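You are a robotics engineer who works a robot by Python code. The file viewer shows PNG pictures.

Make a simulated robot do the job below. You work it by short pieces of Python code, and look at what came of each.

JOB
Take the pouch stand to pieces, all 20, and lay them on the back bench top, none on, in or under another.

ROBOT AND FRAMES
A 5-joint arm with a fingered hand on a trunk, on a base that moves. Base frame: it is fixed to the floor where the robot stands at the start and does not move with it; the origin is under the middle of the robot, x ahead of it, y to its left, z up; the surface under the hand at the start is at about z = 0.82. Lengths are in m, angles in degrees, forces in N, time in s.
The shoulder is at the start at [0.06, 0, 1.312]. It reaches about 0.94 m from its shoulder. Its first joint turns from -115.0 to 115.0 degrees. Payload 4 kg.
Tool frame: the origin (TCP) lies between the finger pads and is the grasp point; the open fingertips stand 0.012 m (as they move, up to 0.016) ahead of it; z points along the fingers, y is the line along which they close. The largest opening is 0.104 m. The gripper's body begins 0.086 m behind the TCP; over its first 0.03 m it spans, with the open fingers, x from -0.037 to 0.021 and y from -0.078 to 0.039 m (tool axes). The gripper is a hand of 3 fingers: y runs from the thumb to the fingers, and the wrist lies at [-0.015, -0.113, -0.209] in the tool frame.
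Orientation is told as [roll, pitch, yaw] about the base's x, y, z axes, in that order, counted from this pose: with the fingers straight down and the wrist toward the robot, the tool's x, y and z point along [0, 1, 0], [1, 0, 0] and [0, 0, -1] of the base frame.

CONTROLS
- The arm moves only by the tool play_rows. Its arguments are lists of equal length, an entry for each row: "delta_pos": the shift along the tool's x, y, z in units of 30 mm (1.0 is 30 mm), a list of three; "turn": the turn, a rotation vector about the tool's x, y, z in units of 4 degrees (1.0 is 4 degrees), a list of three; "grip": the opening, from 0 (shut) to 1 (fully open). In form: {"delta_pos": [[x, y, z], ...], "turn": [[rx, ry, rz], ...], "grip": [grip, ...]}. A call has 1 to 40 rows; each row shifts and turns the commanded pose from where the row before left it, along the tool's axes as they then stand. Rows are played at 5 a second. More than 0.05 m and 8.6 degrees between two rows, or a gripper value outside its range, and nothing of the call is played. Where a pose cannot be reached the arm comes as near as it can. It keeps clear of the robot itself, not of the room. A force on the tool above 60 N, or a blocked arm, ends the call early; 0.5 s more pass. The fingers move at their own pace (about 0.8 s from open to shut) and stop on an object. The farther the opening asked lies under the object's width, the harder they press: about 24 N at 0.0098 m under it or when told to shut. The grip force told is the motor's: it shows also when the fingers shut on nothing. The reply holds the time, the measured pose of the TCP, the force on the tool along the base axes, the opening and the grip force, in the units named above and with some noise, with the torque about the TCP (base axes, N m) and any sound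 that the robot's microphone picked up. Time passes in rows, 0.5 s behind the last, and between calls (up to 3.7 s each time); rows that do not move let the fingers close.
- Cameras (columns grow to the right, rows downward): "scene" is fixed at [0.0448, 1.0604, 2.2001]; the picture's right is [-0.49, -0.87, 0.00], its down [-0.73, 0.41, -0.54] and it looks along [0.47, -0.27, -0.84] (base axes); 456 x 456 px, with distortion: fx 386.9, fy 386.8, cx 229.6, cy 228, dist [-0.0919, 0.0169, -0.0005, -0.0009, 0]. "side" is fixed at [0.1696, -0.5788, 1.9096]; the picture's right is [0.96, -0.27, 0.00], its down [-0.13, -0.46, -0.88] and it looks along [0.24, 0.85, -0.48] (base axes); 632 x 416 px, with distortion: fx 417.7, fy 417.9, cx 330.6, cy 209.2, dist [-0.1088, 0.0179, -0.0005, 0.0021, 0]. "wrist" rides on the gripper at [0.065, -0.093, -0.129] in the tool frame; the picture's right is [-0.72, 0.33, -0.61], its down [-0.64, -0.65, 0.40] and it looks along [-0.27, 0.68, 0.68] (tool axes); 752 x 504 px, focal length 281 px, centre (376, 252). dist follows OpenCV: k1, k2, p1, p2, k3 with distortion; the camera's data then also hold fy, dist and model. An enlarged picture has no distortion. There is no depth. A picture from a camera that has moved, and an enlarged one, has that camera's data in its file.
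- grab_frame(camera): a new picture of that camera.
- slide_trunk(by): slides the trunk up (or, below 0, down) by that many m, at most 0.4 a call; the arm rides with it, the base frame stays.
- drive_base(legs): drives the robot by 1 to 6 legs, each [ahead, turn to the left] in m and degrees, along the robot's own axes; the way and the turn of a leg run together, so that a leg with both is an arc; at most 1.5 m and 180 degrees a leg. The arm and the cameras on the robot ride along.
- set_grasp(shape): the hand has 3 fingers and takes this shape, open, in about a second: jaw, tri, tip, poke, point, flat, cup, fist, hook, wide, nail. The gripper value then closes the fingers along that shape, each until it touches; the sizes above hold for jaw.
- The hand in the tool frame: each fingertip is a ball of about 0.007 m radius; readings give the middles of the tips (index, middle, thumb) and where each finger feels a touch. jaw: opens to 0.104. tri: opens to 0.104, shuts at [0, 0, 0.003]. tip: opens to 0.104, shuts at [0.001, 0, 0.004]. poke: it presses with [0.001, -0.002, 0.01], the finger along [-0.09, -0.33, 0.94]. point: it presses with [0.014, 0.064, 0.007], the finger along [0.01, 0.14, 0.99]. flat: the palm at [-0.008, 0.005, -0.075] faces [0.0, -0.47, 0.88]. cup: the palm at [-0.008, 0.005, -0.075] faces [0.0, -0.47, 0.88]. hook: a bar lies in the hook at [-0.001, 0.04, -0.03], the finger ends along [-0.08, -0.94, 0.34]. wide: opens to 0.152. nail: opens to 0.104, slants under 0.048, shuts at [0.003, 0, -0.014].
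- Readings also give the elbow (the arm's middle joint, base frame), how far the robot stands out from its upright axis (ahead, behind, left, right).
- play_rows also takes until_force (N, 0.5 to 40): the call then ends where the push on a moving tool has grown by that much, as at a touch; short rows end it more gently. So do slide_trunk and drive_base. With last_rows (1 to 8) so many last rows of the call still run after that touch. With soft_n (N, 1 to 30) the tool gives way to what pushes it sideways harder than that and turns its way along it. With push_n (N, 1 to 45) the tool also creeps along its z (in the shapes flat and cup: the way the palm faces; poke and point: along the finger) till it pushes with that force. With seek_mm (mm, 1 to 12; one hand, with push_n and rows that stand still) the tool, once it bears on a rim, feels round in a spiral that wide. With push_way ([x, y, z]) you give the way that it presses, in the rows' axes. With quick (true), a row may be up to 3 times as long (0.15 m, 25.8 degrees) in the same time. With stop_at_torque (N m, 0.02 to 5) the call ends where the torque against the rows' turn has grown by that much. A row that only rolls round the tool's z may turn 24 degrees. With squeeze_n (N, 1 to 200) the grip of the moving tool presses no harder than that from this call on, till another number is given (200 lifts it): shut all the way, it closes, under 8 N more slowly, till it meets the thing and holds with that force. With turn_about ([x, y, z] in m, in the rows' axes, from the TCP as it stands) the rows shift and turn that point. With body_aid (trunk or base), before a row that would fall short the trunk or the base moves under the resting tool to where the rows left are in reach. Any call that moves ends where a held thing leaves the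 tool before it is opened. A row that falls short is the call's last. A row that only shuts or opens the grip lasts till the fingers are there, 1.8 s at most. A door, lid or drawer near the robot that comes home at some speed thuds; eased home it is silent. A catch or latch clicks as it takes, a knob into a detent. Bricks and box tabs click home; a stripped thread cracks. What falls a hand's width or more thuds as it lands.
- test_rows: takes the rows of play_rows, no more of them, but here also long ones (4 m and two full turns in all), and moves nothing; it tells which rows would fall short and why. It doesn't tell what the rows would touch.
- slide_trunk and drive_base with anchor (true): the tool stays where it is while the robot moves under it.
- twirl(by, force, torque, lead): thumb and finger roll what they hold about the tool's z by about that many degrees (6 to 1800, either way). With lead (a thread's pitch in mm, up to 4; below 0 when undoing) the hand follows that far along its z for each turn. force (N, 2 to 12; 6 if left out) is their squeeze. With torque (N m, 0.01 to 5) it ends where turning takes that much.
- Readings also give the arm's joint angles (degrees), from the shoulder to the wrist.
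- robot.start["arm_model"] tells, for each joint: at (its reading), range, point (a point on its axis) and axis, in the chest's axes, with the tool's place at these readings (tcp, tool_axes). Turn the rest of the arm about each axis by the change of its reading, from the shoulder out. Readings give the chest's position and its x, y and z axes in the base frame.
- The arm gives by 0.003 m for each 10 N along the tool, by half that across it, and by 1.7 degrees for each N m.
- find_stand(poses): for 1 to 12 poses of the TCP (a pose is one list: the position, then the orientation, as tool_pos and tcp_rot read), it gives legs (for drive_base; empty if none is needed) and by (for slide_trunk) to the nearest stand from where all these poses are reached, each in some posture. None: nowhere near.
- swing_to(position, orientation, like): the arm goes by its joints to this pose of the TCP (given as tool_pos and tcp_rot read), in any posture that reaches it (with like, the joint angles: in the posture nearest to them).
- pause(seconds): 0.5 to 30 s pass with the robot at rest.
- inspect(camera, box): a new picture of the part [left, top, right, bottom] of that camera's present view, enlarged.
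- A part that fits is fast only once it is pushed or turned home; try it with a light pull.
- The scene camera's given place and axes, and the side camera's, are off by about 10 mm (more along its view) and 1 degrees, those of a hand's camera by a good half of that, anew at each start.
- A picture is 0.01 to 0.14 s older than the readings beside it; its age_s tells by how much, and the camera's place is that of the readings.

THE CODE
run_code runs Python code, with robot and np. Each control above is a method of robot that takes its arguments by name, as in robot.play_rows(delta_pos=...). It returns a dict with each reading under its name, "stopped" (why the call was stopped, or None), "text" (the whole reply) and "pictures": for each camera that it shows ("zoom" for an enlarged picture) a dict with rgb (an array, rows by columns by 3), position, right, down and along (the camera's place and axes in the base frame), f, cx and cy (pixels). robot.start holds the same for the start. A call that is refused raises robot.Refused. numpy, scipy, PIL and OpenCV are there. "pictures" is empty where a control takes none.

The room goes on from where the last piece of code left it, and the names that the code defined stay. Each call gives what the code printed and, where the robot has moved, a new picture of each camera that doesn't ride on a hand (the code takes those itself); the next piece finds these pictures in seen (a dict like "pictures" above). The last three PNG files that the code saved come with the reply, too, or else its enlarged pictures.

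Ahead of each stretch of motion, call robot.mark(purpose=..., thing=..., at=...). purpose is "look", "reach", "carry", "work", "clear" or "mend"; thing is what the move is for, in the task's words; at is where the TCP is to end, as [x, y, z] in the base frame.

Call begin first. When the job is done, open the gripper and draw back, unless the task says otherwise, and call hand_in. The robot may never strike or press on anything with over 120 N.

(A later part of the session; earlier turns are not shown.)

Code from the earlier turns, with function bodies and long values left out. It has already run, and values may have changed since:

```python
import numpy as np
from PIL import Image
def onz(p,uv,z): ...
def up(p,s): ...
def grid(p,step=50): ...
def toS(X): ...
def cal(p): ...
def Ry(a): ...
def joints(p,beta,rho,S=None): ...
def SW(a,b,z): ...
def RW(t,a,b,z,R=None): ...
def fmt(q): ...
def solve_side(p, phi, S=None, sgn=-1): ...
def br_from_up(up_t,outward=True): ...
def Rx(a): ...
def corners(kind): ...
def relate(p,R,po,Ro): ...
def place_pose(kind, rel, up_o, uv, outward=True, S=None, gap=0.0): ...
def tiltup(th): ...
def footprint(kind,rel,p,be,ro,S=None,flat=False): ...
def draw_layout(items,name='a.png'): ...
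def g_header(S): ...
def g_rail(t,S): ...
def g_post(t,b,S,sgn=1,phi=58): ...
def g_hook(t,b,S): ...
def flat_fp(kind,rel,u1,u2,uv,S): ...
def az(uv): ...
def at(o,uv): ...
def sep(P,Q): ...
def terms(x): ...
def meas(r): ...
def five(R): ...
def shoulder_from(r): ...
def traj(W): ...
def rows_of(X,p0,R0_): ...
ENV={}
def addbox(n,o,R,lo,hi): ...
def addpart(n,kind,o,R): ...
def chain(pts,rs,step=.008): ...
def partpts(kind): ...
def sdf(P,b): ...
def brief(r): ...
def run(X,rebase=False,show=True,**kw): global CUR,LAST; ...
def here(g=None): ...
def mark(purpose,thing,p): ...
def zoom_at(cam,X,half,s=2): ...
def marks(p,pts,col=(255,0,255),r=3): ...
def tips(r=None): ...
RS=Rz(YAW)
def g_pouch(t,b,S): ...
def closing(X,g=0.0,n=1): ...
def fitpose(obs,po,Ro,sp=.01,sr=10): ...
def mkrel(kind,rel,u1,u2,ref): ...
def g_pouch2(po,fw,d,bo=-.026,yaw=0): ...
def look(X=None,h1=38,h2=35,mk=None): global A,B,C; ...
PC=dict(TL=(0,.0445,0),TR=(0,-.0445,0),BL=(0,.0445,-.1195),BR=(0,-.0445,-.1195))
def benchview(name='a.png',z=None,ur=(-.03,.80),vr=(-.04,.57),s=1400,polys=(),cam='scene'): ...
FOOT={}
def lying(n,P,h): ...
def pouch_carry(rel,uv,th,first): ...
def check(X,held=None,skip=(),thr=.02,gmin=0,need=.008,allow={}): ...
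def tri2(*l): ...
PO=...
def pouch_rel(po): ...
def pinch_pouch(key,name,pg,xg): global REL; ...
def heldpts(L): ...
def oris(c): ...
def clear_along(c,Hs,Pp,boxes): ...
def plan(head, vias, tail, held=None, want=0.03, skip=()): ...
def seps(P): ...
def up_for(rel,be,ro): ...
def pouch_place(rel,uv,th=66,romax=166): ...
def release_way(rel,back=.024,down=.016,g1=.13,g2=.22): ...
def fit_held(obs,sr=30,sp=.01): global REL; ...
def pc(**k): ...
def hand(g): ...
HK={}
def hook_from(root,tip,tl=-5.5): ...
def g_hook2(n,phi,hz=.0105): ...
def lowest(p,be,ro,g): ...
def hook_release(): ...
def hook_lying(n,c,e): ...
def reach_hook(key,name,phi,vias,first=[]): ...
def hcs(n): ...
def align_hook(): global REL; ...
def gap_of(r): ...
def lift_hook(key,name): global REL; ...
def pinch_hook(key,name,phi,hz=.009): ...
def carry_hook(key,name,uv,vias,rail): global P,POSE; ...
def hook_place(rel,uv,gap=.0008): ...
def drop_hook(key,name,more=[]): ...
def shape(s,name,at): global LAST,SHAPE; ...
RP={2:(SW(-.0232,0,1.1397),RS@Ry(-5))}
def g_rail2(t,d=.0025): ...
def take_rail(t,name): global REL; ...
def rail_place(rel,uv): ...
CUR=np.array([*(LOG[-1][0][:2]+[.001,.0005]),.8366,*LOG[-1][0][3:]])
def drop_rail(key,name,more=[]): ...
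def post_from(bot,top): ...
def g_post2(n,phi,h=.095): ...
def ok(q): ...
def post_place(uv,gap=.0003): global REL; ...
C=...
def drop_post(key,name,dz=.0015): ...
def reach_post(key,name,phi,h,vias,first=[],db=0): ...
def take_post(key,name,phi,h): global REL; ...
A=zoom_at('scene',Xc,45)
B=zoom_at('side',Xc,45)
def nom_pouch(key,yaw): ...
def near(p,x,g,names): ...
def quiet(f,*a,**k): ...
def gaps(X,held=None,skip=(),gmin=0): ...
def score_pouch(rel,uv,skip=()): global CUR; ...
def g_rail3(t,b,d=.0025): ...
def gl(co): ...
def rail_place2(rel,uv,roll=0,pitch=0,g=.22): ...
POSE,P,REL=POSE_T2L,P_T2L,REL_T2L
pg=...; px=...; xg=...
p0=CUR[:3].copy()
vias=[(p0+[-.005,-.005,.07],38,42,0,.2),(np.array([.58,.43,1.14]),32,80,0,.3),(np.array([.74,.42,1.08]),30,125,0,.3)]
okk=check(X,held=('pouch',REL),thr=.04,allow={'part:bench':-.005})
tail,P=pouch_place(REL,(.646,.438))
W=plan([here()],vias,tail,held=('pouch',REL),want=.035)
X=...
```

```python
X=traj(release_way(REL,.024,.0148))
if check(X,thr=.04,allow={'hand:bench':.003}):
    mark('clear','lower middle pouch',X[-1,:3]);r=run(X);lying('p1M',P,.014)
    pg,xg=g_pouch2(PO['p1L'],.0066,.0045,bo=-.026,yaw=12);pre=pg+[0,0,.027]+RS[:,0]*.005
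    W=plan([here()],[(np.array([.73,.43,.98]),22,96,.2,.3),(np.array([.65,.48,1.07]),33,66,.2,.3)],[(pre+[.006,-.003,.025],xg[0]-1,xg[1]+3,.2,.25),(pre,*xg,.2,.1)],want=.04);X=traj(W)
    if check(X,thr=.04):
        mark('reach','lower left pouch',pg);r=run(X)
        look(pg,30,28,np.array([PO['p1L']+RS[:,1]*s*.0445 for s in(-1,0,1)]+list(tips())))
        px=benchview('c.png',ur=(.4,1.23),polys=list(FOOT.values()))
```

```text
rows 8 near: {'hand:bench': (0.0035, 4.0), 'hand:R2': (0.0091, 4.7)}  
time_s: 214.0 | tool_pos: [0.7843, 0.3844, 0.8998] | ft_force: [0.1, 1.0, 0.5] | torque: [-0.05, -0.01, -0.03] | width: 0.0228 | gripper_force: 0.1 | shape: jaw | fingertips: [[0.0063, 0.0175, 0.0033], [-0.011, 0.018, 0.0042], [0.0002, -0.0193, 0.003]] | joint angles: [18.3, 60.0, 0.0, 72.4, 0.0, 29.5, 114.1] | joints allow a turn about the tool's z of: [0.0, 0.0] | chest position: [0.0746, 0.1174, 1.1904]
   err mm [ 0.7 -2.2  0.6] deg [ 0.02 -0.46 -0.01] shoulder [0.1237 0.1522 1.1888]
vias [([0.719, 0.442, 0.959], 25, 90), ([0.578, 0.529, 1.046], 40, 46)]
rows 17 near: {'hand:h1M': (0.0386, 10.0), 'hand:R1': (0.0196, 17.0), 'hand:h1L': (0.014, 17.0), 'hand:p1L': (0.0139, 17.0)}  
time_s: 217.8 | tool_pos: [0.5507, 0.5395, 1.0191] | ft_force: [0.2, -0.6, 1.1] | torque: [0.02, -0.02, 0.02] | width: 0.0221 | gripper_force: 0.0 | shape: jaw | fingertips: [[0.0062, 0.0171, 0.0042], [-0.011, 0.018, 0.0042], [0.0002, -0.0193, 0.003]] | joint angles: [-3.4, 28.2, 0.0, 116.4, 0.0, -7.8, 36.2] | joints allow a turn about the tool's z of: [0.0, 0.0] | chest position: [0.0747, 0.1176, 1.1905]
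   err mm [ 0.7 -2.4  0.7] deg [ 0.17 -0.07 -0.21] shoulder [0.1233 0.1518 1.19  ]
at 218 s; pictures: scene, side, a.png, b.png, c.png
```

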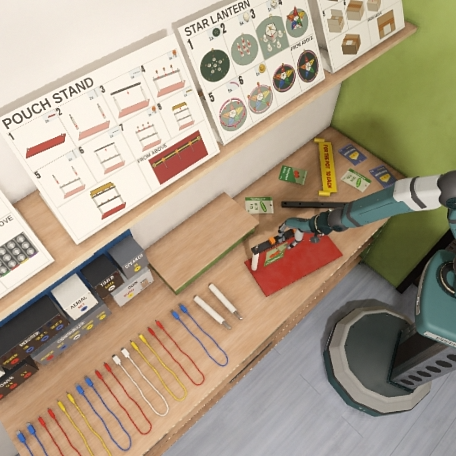

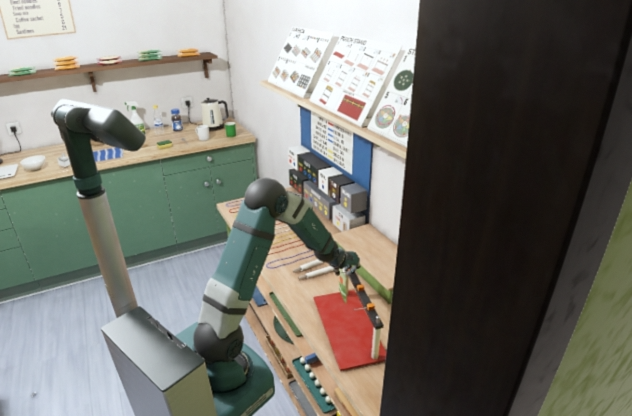

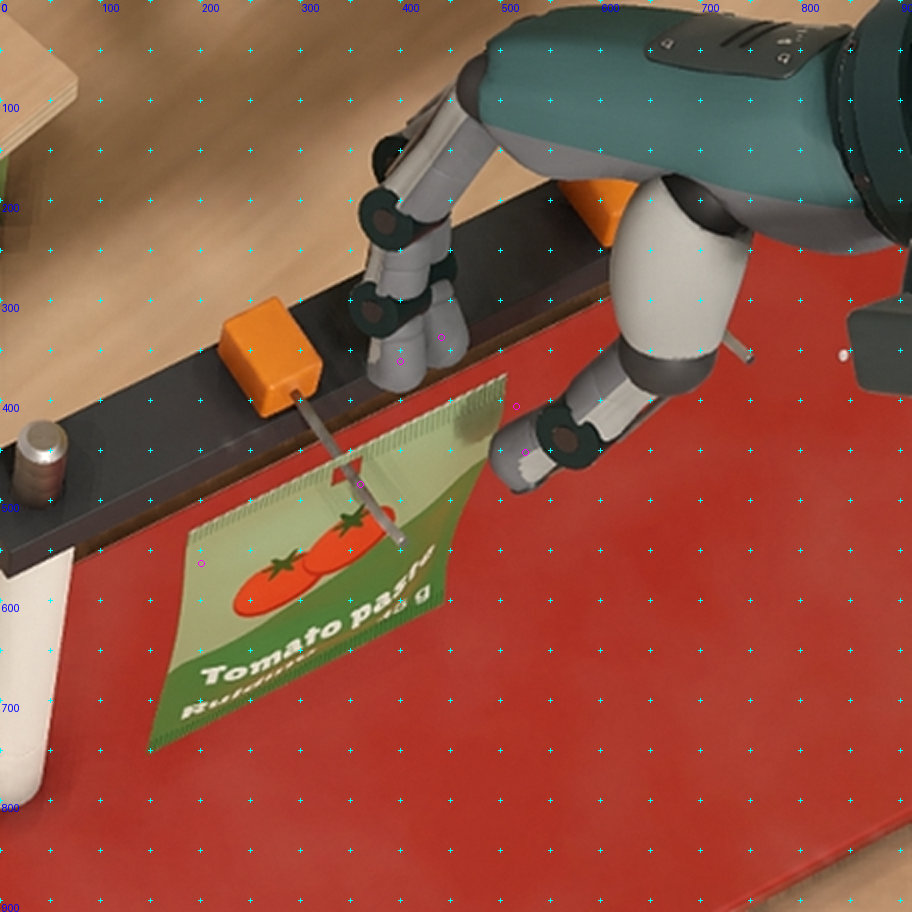

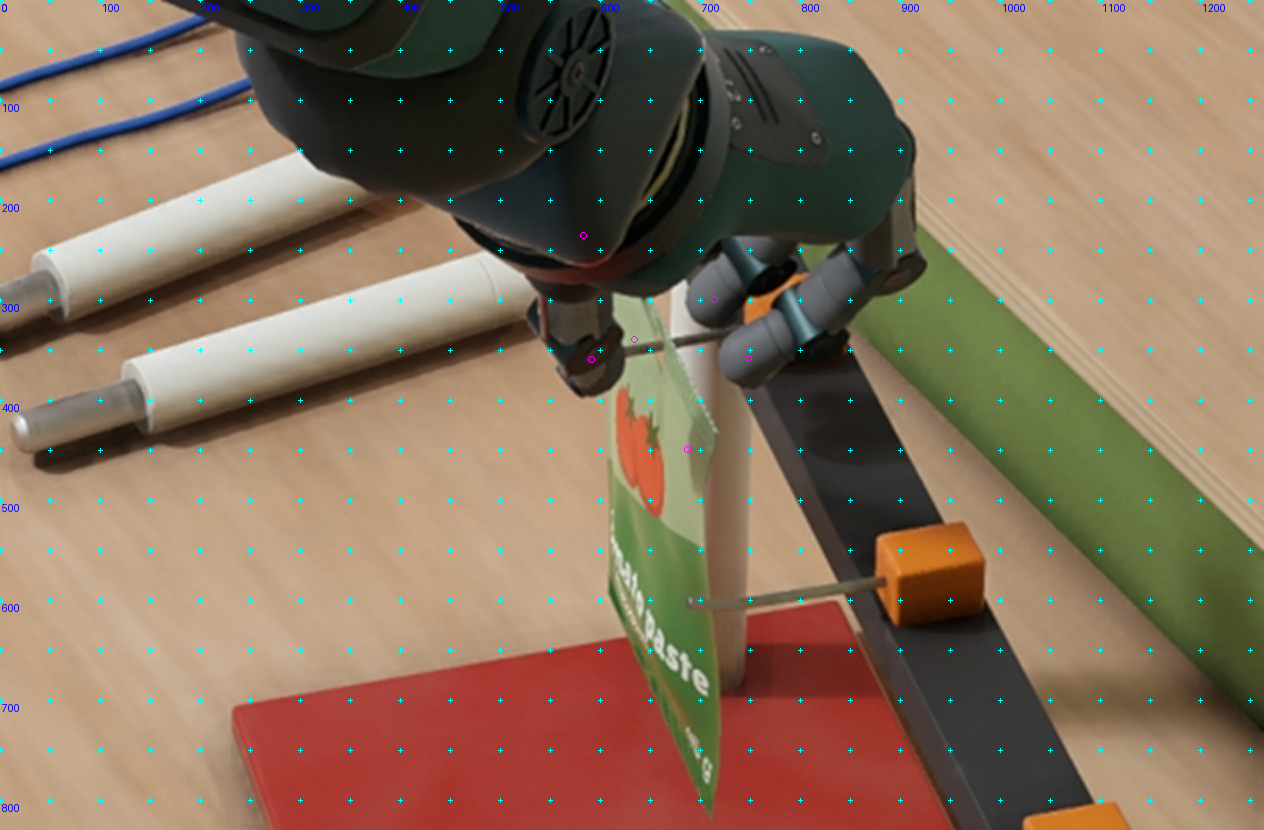

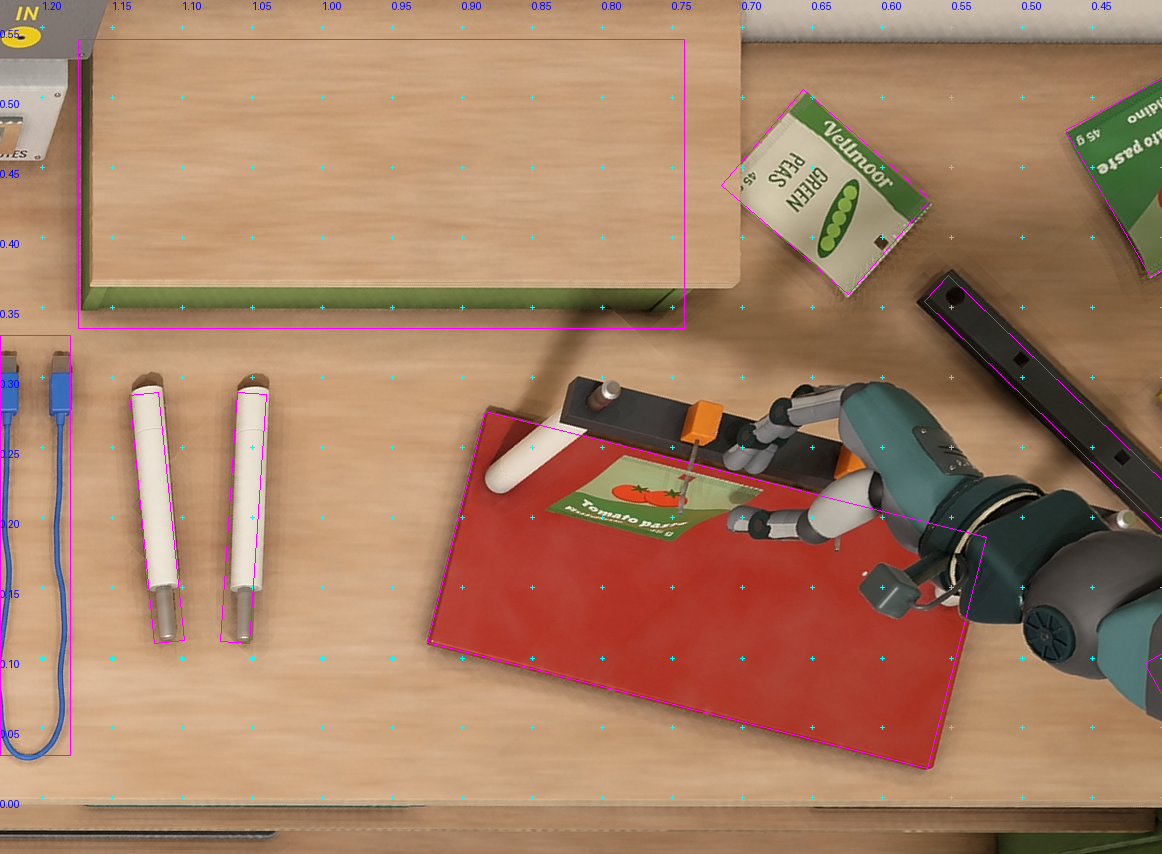

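```python
C=up(robot.grab_frame(camera='wrist')['pictures']['wrist'],2)
tr=tri2(A,(506,375),B,(717,431));tl_=onz(cal(A),(189,534),tr[2]-.0005);print(toS(tl_))
rootL=onz(cal(A),(295,396),.9945);tipL=onz(cal(A),(403,542),.9935);print(toS(rootL),toS(tipL))
mt=tri2(A,(750,358),B,(689,602))
Image.fromarray(grid(marks(C,np.array([tr,tl_,rootL,tipL,mt])))).save('c.png')
```

```text
[-0.0406  0.0557  1.0005] [0.0002, 0.0002]
[-0.0408  0.1453  1.    ]
[-0.0186  0.101   0.9945] [-0.0644  0.0995  0.9935]
[-0.0642  0.0004  0.9979] [0.0001, 0.0001]
at 218 s; pictures: c.png
```

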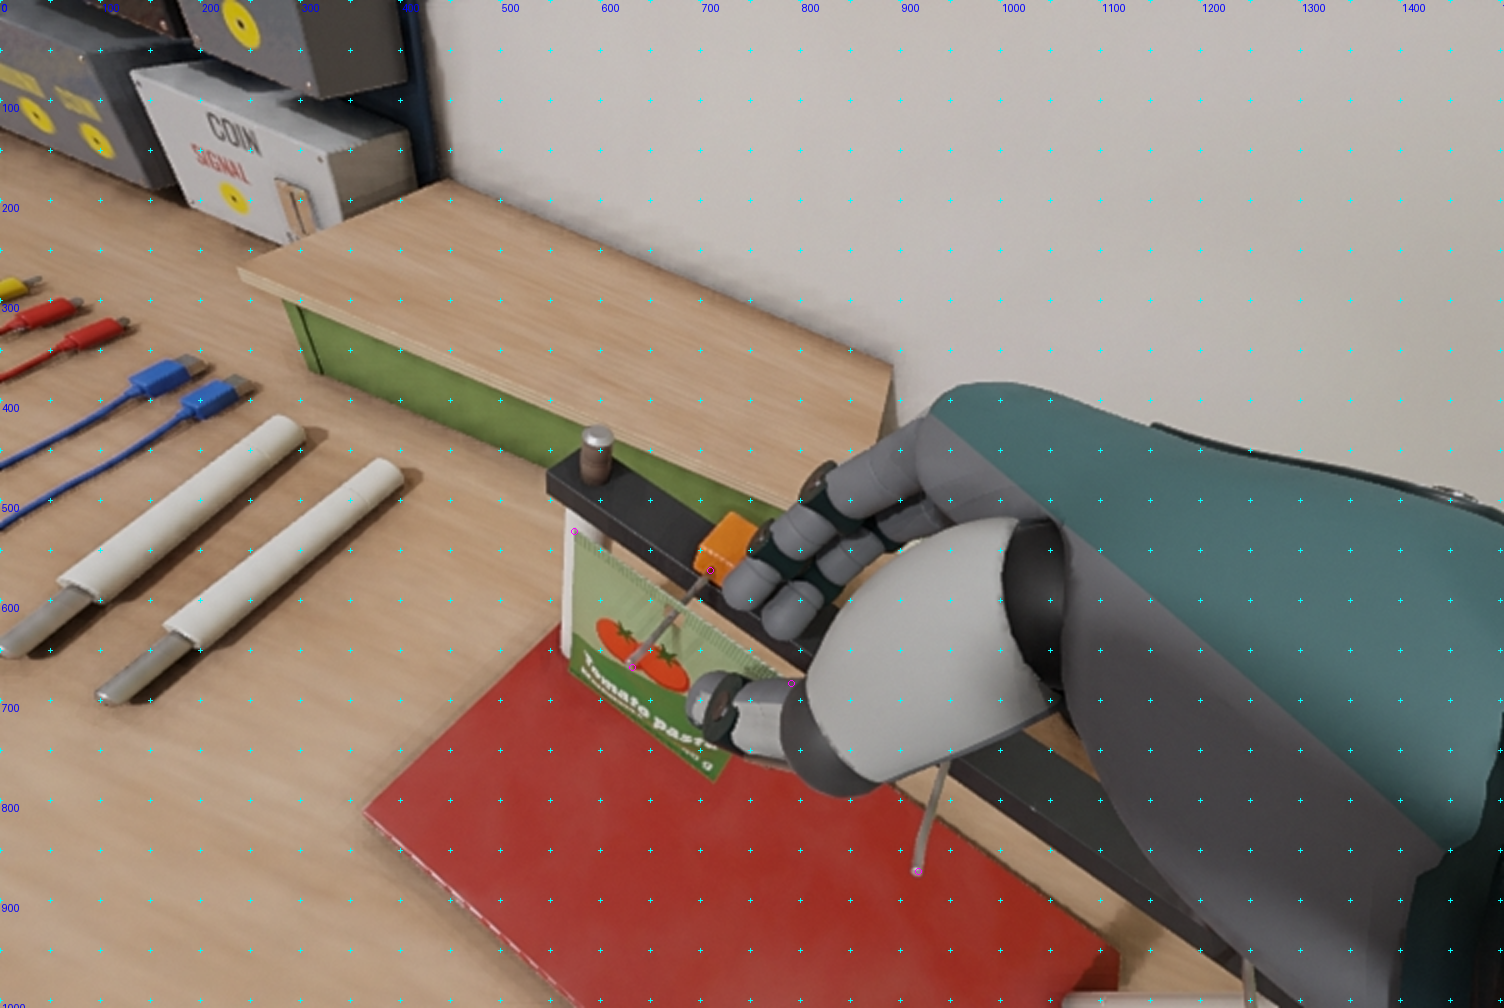

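```python
PO['p1L']=(tr+tl_)/2;addpart('p1L','pouch',PO['p1L'],RS)
RP[1]=(SW(-.0055,.0023,.9856),RS@Ry(-2));addpart('R1','rail',*RP[1])
o,Rk=hook_from(rootL,tipL,-2);HK['h1L']=(o,Rk);addpart('h1L','hook',o,Rk)
for k in('h1M','h1R'): HK[k]=(HK[k][0]+RS[:,0]*.0065,RS@Ry(1));addpart(k,'hook',*HK[k])
def pinch_pouch(key,name,pg,xg,up_=.002):
    global REL
    w1=pg+np.array([0,0,.009])+RS[:,0]*.003
    X=traj([here(),(w1,*xg,.18,.05),(pg,*xg,.15,.03)])
    if not check(X,thr=.01,skip=(key,),need=-.004): return False
    mark('reach',name,pg);r=run(closing(X),squeeze_n=16)
    if r['stopped'] or None in r.get('touch',[None]): return False
    REL=pouch_rel(PO[key]);ENV.pop(key)
    e=CUR[:3]-RS[:,0]*.034+[0,0,up_]
    X=traj([here(),(CUR[:3]-RS[:,0]*.005+[0,0,.0018],CUR[3],CUR[4],0,.03),(e,CUR[3],CUR[4],0,.05)])
    mark('work',name+': slide it off its hook',e);r=run(X);return r['stopped'] is None
pg,xg=g_pouch2(PO['p1L'],.006,.0052,bo=-.026,yaw=12)
print(pinch_pouch('p1L','lower left pouch',pg,xg,.0035))
look(CUR[:3]-[0,-.02,.04],35,32,heldpts(list(PC.values())))
```

```text
rows 5 near: {'hand:h1L': (0.0052, 4.0), 'hand:R1': (0.0009, 5.0)}  
time_s: 220.2 | tool_pos: [0.5519, 0.5394, 0.9958] | ft_force: [0.0, -0.6, 0.5] | torque: [0.0, -0.05, -0.03] | width: 0.0 | gripper_force: 16.0 | shape: jaw | fingertips: [[0.0056, 0.0043, 0.0041], [-0.0106, 0.006, 0.0046], [-0.0002, -0.0086, 0.0028]] | touch: [[0.0063, -0.0005, 0.004], [-0.0112, 0.001, 0.0047], [-0.0001, -0.0022, 0.0035]] | joint angles: [-3.3, 31.3, 0.0, 116.0, 0.0, -10.3, 35.6] | joints allow a turn about the tool's z of: [0.0, 0.0] | chest position: [0.0747, 0.1175, 1.1904]
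   err mm [-0.4 -2.   0.7] deg [-0.02 -0.11  0.07] shoulder [0.1228 0.1518 1.1891]
time_s: 221.8 | tool_pos: [0.5198, 0.5404, 0.9997] | ft_force: [-0.5, 0.1, -0.9] | torque: [0.03, -0.01, 0.0] | width: 0.0 | gripper_force: 16.0 | shape: jaw | fingertips: [[0.0066, 0.0051, 0.0045], [-0.0107, 0.0065, 0.0026], [0.0003, -0.0076, 0.0026]] | touch: [[0.0059, 0.0003, 0.0037], [-0.0115, 0.0006, 0.0029], [0.0006, -0.002, 0.0033]] | joint angles: [-5.5, 28.2, 0.0, 121.0, 0.0, -12.4, 35.5] | joints allow a turn about the tool's z of: [0.0, 0.0] | chest position: [0.0746, 0.1175, 1.1905]
   err mm [ 1.5 -1.4  1.1] deg [ 0.03 -0.3  -0.08] shoulder [0.1237 0.1522 1.1888]
True
at 222 s; pictures: scene, side, a.png, b.png, c.png
```

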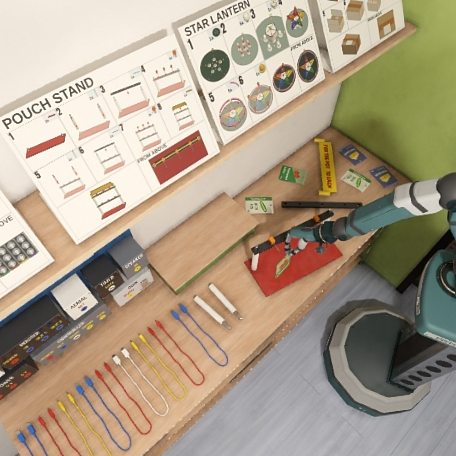

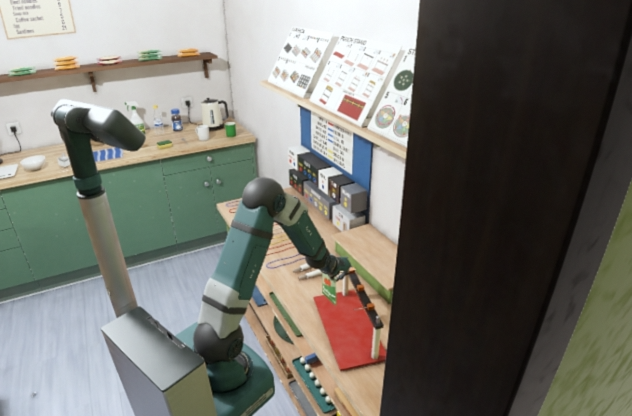

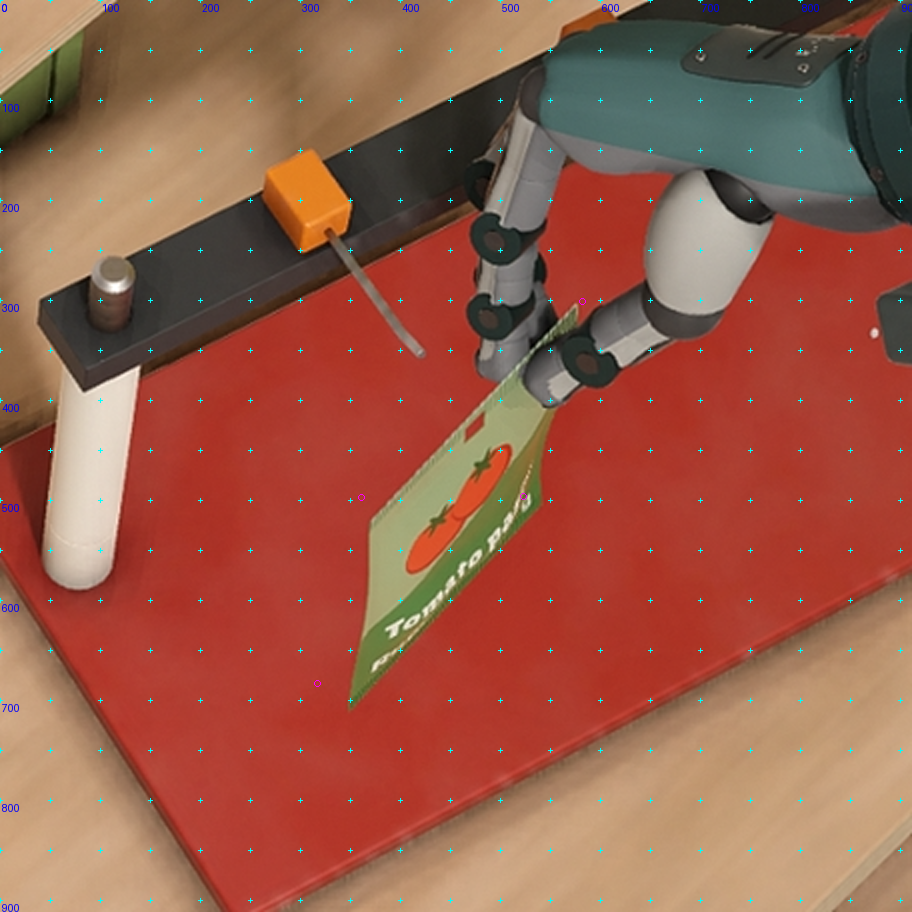

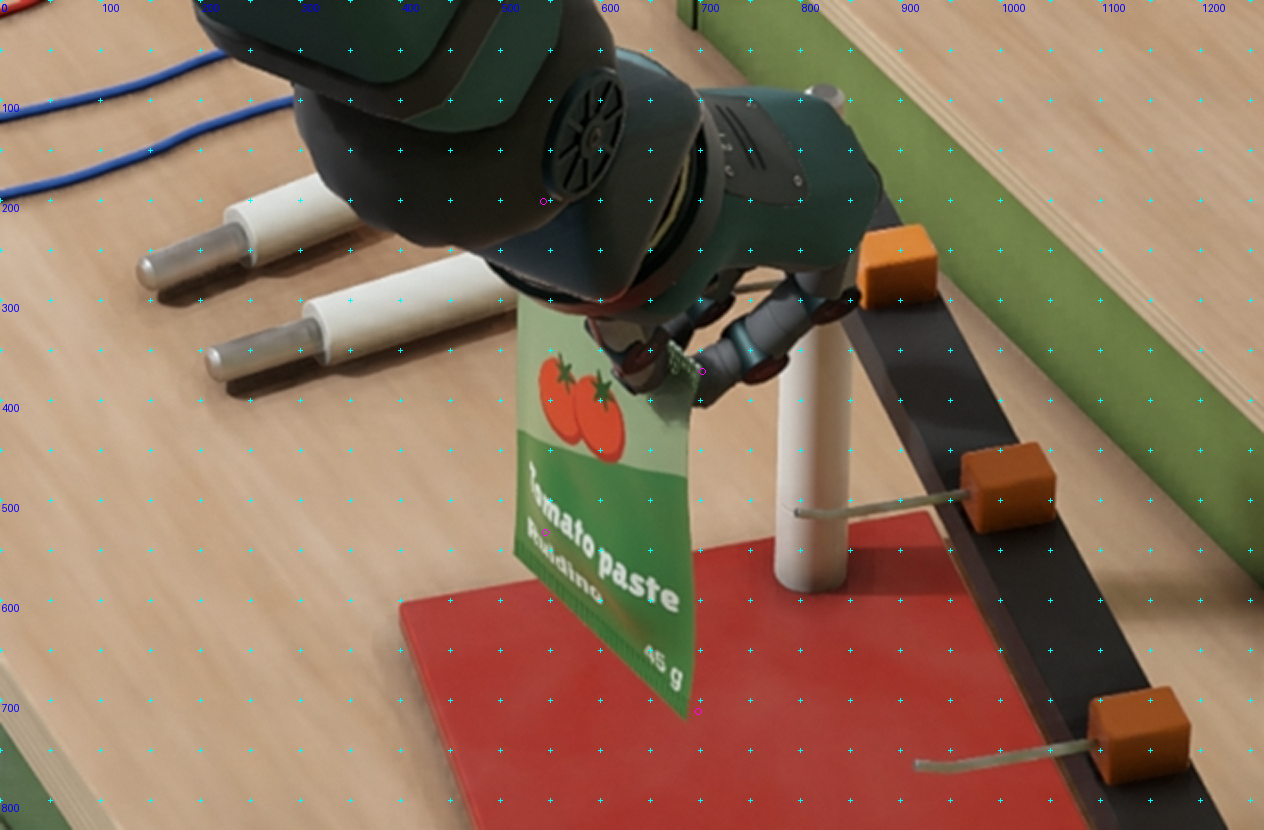

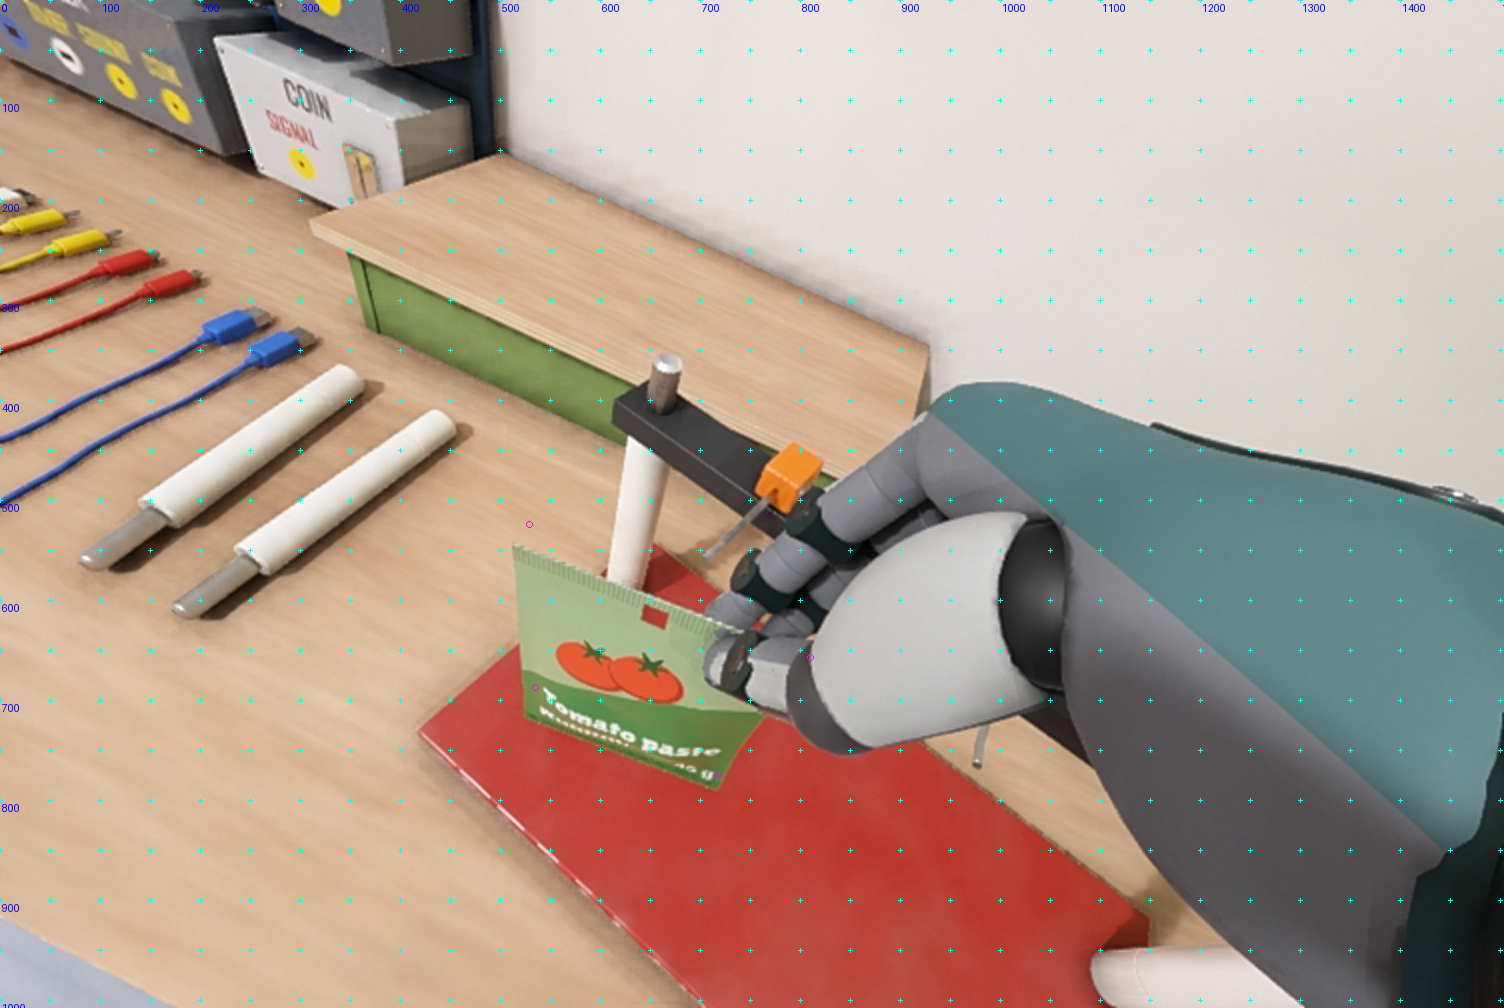

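```python
fit_held(pc(TL=(A,(370,522),C,(513,545)),TR=(A,(577,304),B,(701,367)),BL=(A,(349,711),B,(514,553),C,(523,716)),BR=(A,(542,504),B,(687,722),C,(718,791))))
FOOT['T2L']=FOOT['T2L']+np.array([[0,0],[0,0],[-.004,0],[-.004,0]])
for uv in[(.98,.056),(.985,.058),(.99,.06),(.995,.058),(1.0,.055),(.525,.46)]: print(score_pouch(REL,uv).round(3).tolist())
```

```text
shift mm [-3.1  1.1 -1.4] turn [-2.3  2.4  4.1] res mm [ 0.5 -0.5 -0.2 -0.8 -0.3  0.1 -0.3  0.3  0.6 -0.4 -0.   0.9  0.5  0.1 -0.1  0.1 -0.5 -0.1 -0.7 -0.7]
[ 0.027  -0.0028  0.0075] [[0.05, 0.9, 0.42], [1.0, -0.07, 0.05], [0.08, 0.42, -0.9]]
(0.98, 0.056) {'part:T2L': 0.021} {'base': 0.009, 'T2L': 0.018} v 0.008 0.103
[[0.91, 0.098], [0.914, 0.008], [1.034, 0.013], [1.03, 0.103]]
(0.985, 0.058) {'part:T2L': 0.016} {'base': 0.008, 'T2L': 0.013} v 0.01 0.105
[[0.915, 0.1], [0.919, 0.01], [1.039, 0.015], [1.035, 0.105]]
(0.99, 0.06) {'part:T2L': 0.01} {'base': 0.007, 'T2L': 0.008} v 0.012 0.107
[[0.92, 0.102], [0.924, 0.012], [1.044, 0.017], [1.04, 0.107]]
(0.995, 0.058) {'part:T2L': 0.008} {'base': 0.01, 'T2L': 0.006} v 0.011 0.105
[[0.926, 0.101], [0.928, 0.011], [1.048, 0.015], [1.046, 0.105]]
(1.0, 0.055) {'part:T2L': 0.01} {'base': 0.014, 'T2L': 0.01} v 0.008 0.101
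[[0.931, 0.098], [0.933, 0.008], [1.053, 0.011], [1.051, 0.101]]
(0.525, 0.46) {'part:wall': 0.009, 'part:p2L': 0.024, 'hand:R2': 0.008, 'part:p1M': 0.01} {'p2L': 0.002, 'R2': 0.029, 'p1M': 0.006} v 0.379 0.529
[[0.447, 0.435], [0.517, 0.379], [0.593, 0.472], [0.523, 0.529]]
at 222 s; pictures: none, as the robot has not moved
```

```python
tail,P=pouch_place(REL,(.983,.055))
p0=CUR[:3].copy()
vias=[(p0+[-.04,.01,.005],40,55,0,.2),(np.array([.43,.60,.98]),35,100,0,.3)]
W=plan([here()],vias,tail,held=('pouch',REL),want=.035);X=traj(W);print(X.round(3))
if check(X,held=('pouch',REL),thr=.04,allow={'part:bench':-.005}):
    mark('carry','lower left pouch',X[-1,:3]);r=run(X)
    look(CUR[:3]+[0,.04,-.02],35,32,heldpts(list(PC.values())))
    X=traj(release_way(REL));print(check(X,thr=.04,allow={'hand:bench':.003}))
```

```text
place [0.3846 0.6413 0.869 ] 28 164 up [-0.91 -0.    0.41] [[0.913, 0.097], [0.917, 0.007], [1.037, 0.012], [1.033, 0.102]] {'H': 0.505, 'p2R': 0.769, 'p2M': 0.676, 'p2L': 0.574, 'h2R': 0.666, 'h2M': 0.59, 'h2L': 0.501, 'base': 0.011, 'R2': 0.424, 'cable': 0.144, 'riser': 0.233, 'T2R': 0.066, 'T2L': 0.015, 'p1R': 0.768, 'p1M': 0.388}
vias [([0.507, 0.544, 1.0], 42, 43), ([0.435, 0.601, 0.961], 32, 107)]
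[[  0.518   0.542   0.999  42.837  35.65    0.   ]
 [  0.513   0.543   0.999  42.411  39.057   0.   ]
 [  0.504   0.546   0.999  41.504  45.846   0.   ]
 [  0.494   0.55    0.998  40.377  53.616   0.   ]
 [  0.485   0.556   0.994  39.177  61.471   0.   ]
 [  0.476   0.564   0.989  37.925  69.391   0.   ]
 [  0.467   0.572   0.983  36.645  77.353   0.   ]
 [  0.458   0.58    0.977  35.36   85.337   0.   ]
 [  0.449   0.588   0.971  34.091  93.321   0.   ]
 [  0.441   0.596   0.965  32.862 101.284   0.   ]
 [  0.432   0.603   0.959  31.674 109.296   0.   ]
 [  0.423   0.611   0.955  30.325 118.293   0.   ]
 [  0.412   0.62    0.95   28.868 127.934   0.   ]
 [  0.402   0.628   0.945  27.45  137.468   0.   ]
 [  0.394   0.636   0.94   26.214 146.145   0.   ]
 [  0.387   0.641   0.934  25.303 153.214   0.   ]
 [  0.384   0.644   0.926  24.863 157.926   0.   ]
 [  0.384   0.644   0.915  25.062 160.456   0.   ]
 [  0.384   0.644   0.897  25.936 162.456   0.   ]
 [  0.384   0.642   0.879  27.13  163.495   0.   ]
 [  0.385   0.641   0.869  27.843 163.645   0.   ]]
rows 20 near: {'hand:R1': (0.0257, 0.0), 'hand:h1L': (0.0094, 0.0), 'part:h1L': (0.0186, 0.0), 'part:T2L': (0.0187, 19.0), 'part:bench': (-0.003, 20.0), 'hand:bench': (0.0102, 20.0), 'part:base': (0.0341, 20.0)}  
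time_s: 226.3 | tool_pos: [0.3852, 0.6417, 0.87] | ft_force: [-0.5, -0.4, -0.6] | torque: [-0.02, -0.01, -0.02] | width: 0.0 | gripper_force: 15.9 | shape: jaw | fingertips: [[0.0072, 0.0044, 0.0036], [-0.0107, 0.0065, 0.0026], [0.0003, -0.0076, 0.0026]] | touch: [[0.0062, -0.0002, 0.0044], [-0.0113, 0.0013, 0.0032], [0.0007, -0.0023, 0.0028]] | joint angles: [-26.7, 47.8, 0.0, 116.3, 0.0, -12.2, 163.5] | joints allow a turn about the tool's z of: [0.0, 0.0] | chest position: [0.0746, 0.1175, 1.1905]
   err mm [0.6 0.4 1. ] deg [ 0.23 -0.19 -0.01] shoulder [0.123  0.1536 1.1901]
rows 8 near: {'hand:bench': (0.0017, 4.0)}  TOO NEAR {'hand:bench': (0.0017, 4.0)}
False
at 226 s; pictures: scene, side, a.png, b.png, c.png
```

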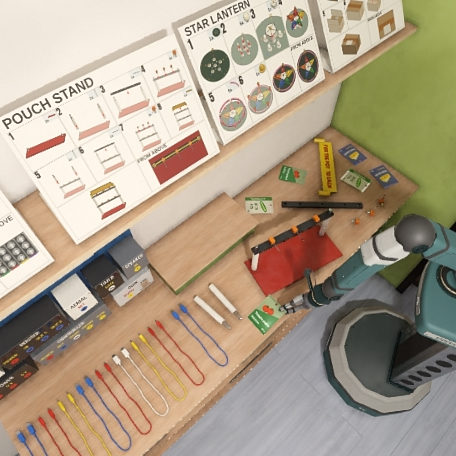

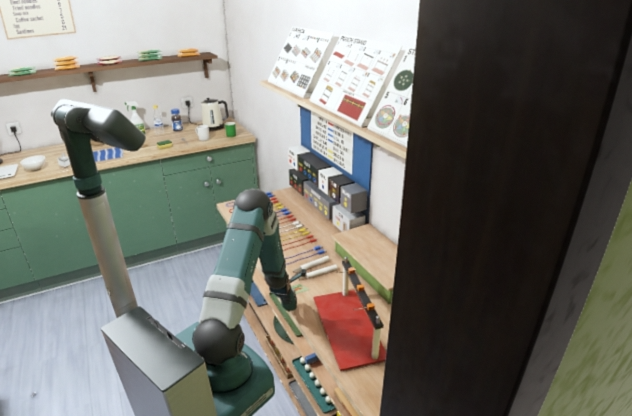

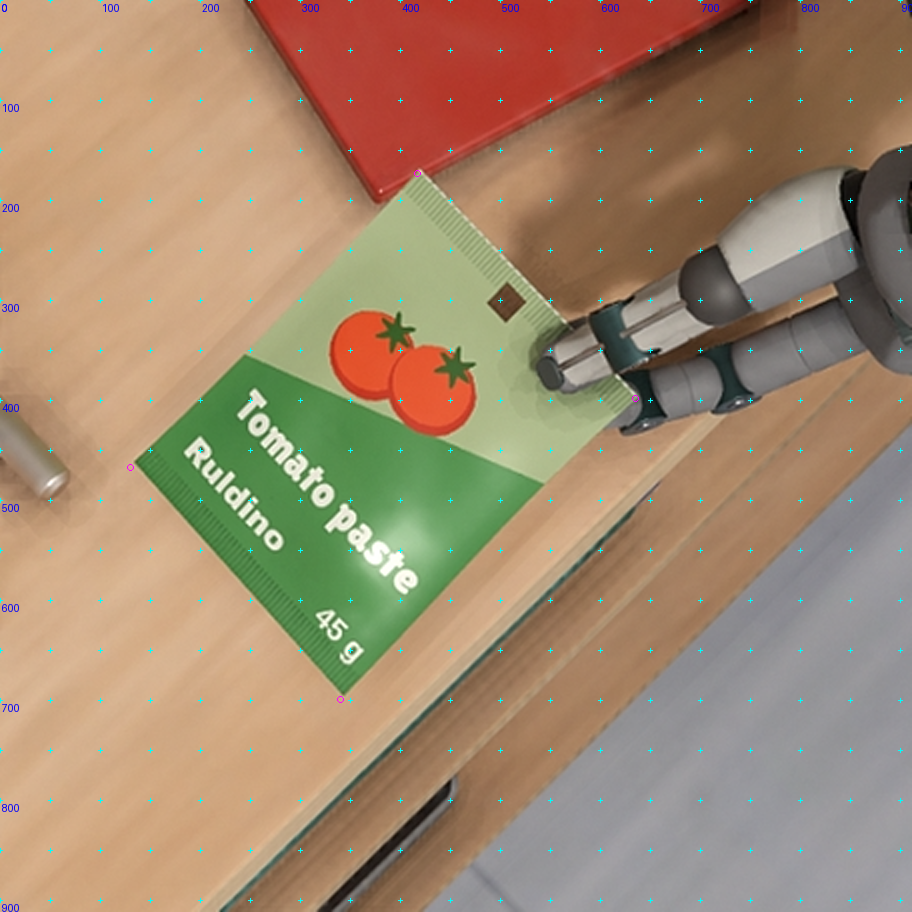

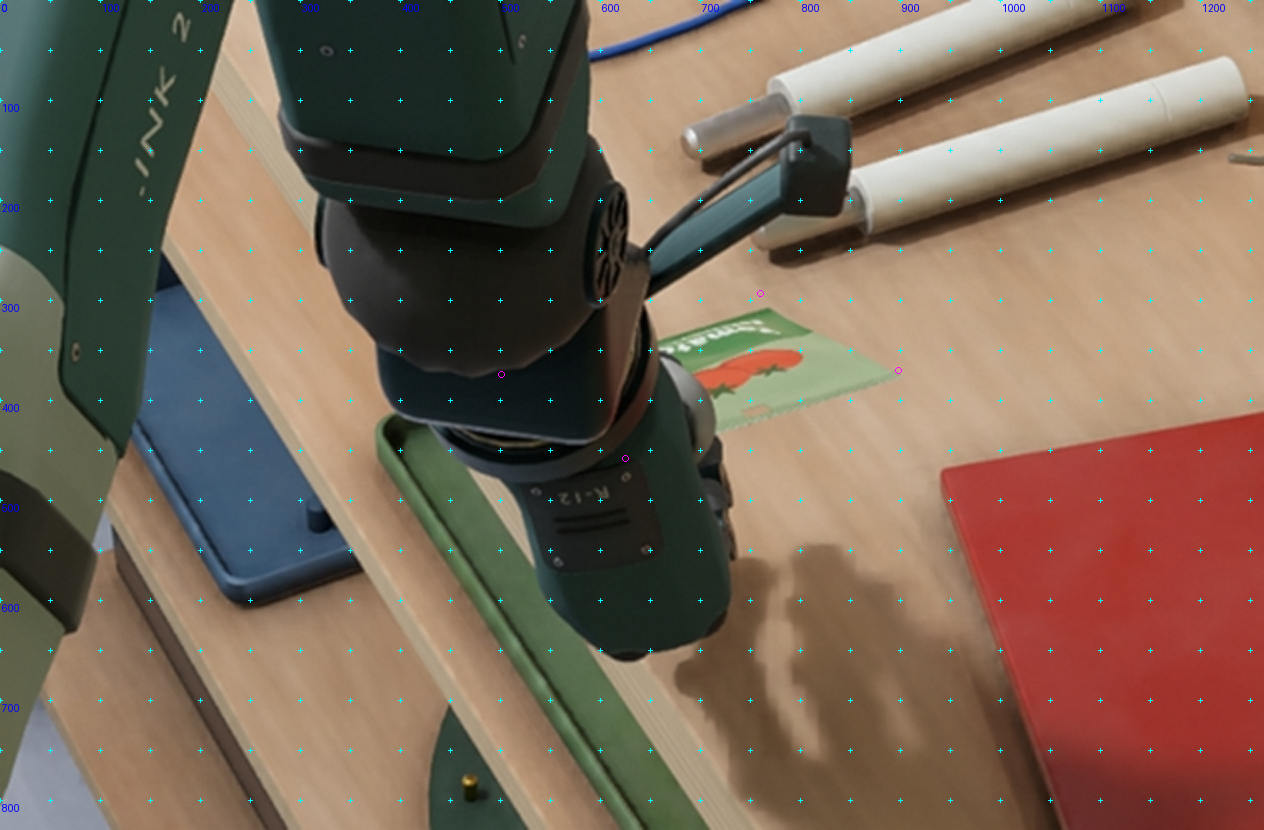

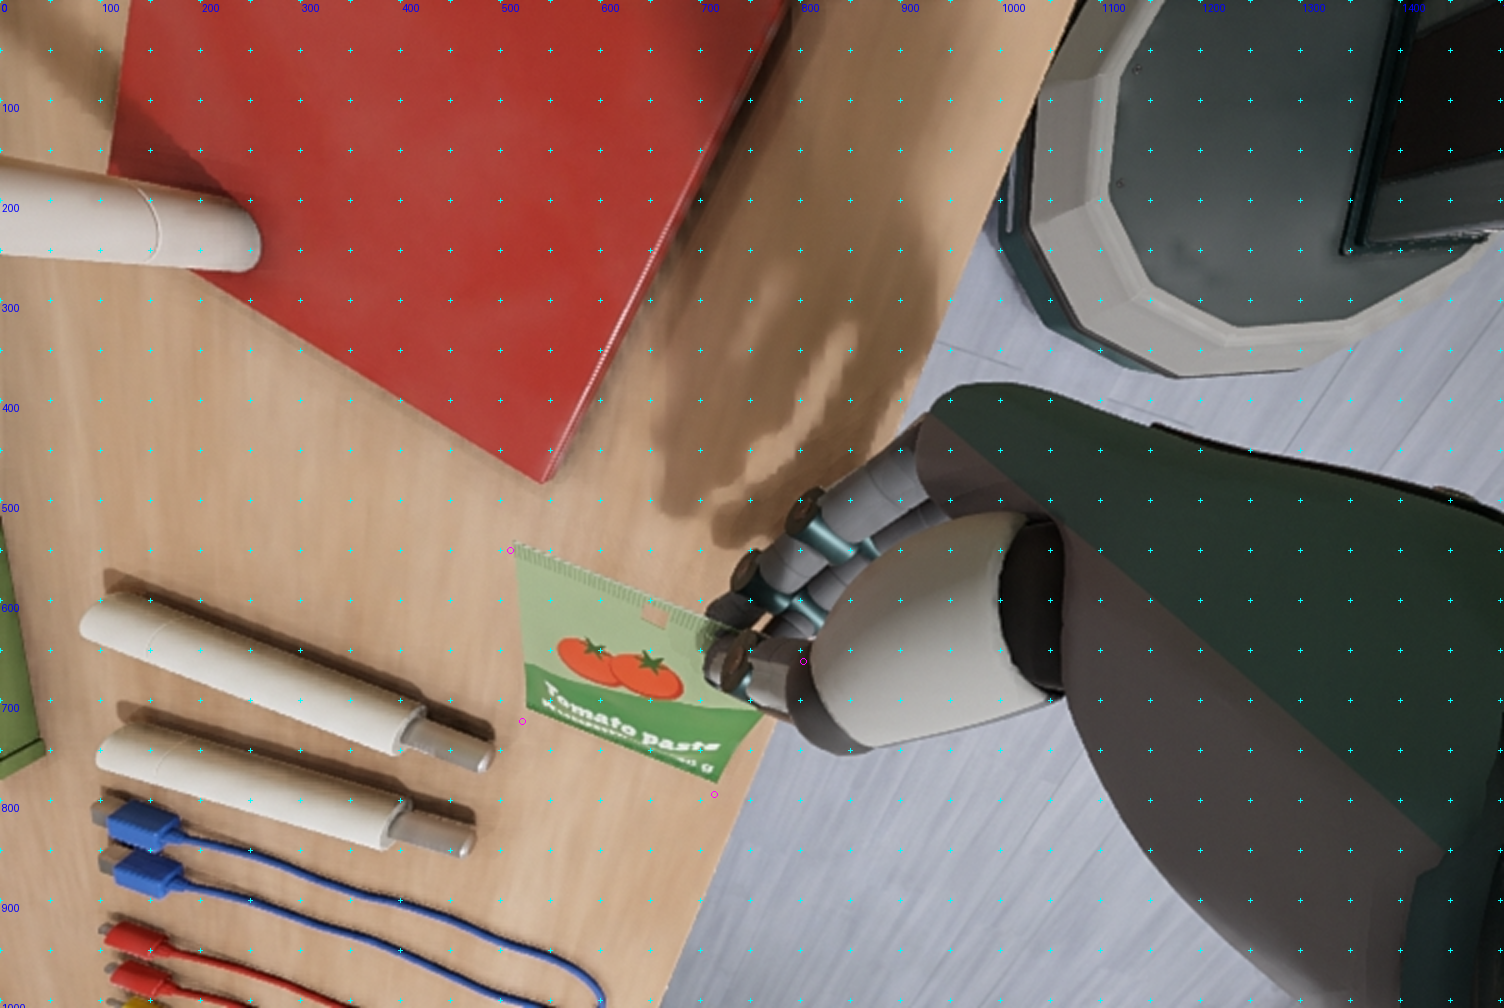

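```python
X=traj(release_way(REL,.024,.0145))
if check(X,thr=.04,allow={'hand:bench':.003}):
    mark('clear','lower left pouch',X[-1,:3]);r=run(X);lying('p1L',P,.014)
Xc=SW(-.03,0,.99)
A=zoom_at('scene',Xc,42);B=zoom_at('side',Xc,42)
for im,n in((A,'a'),(B,'b')): Image.fromarray(grid(im)).save(n+'.png')
px=benchview('c.png',ur=(.4,1.23),polys=list(FOOT.values()))
```

```text
rows 8 near: {'hand:bench': (0.0032, 4.0)}  
time_s: 228.3 | tool_pos: [0.3934, 0.5978, 0.8987] | ft_force: [0.0, 1.0, -0.5] | torque: [0.0, 0.01, 0.03] | width: 0.0235 | gripper_force: 0.1 | shape: jaw | fingertips: [[0.0053, 0.0175, 0.0047], [-0.0105, 0.0178, 0.0041], [0.0005, -0.0187, 0.0034]] | joint angles: [-20.9, 39.8, 0.0, 117.0, 0.0, 5.9, 123.3] | joints allow a turn about the tool's z of: [0.0, 0.0] | chest position: [0.0747, 0.1177, 1.1904]
   err mm [ 0.3 -0.3 -0.3] deg [ 0.3  -0.35  0.27] shoulder [0.1232 0.1524 1.1883]
at 228 s; pictures: scene, side, a.png, b.png, c.png
```

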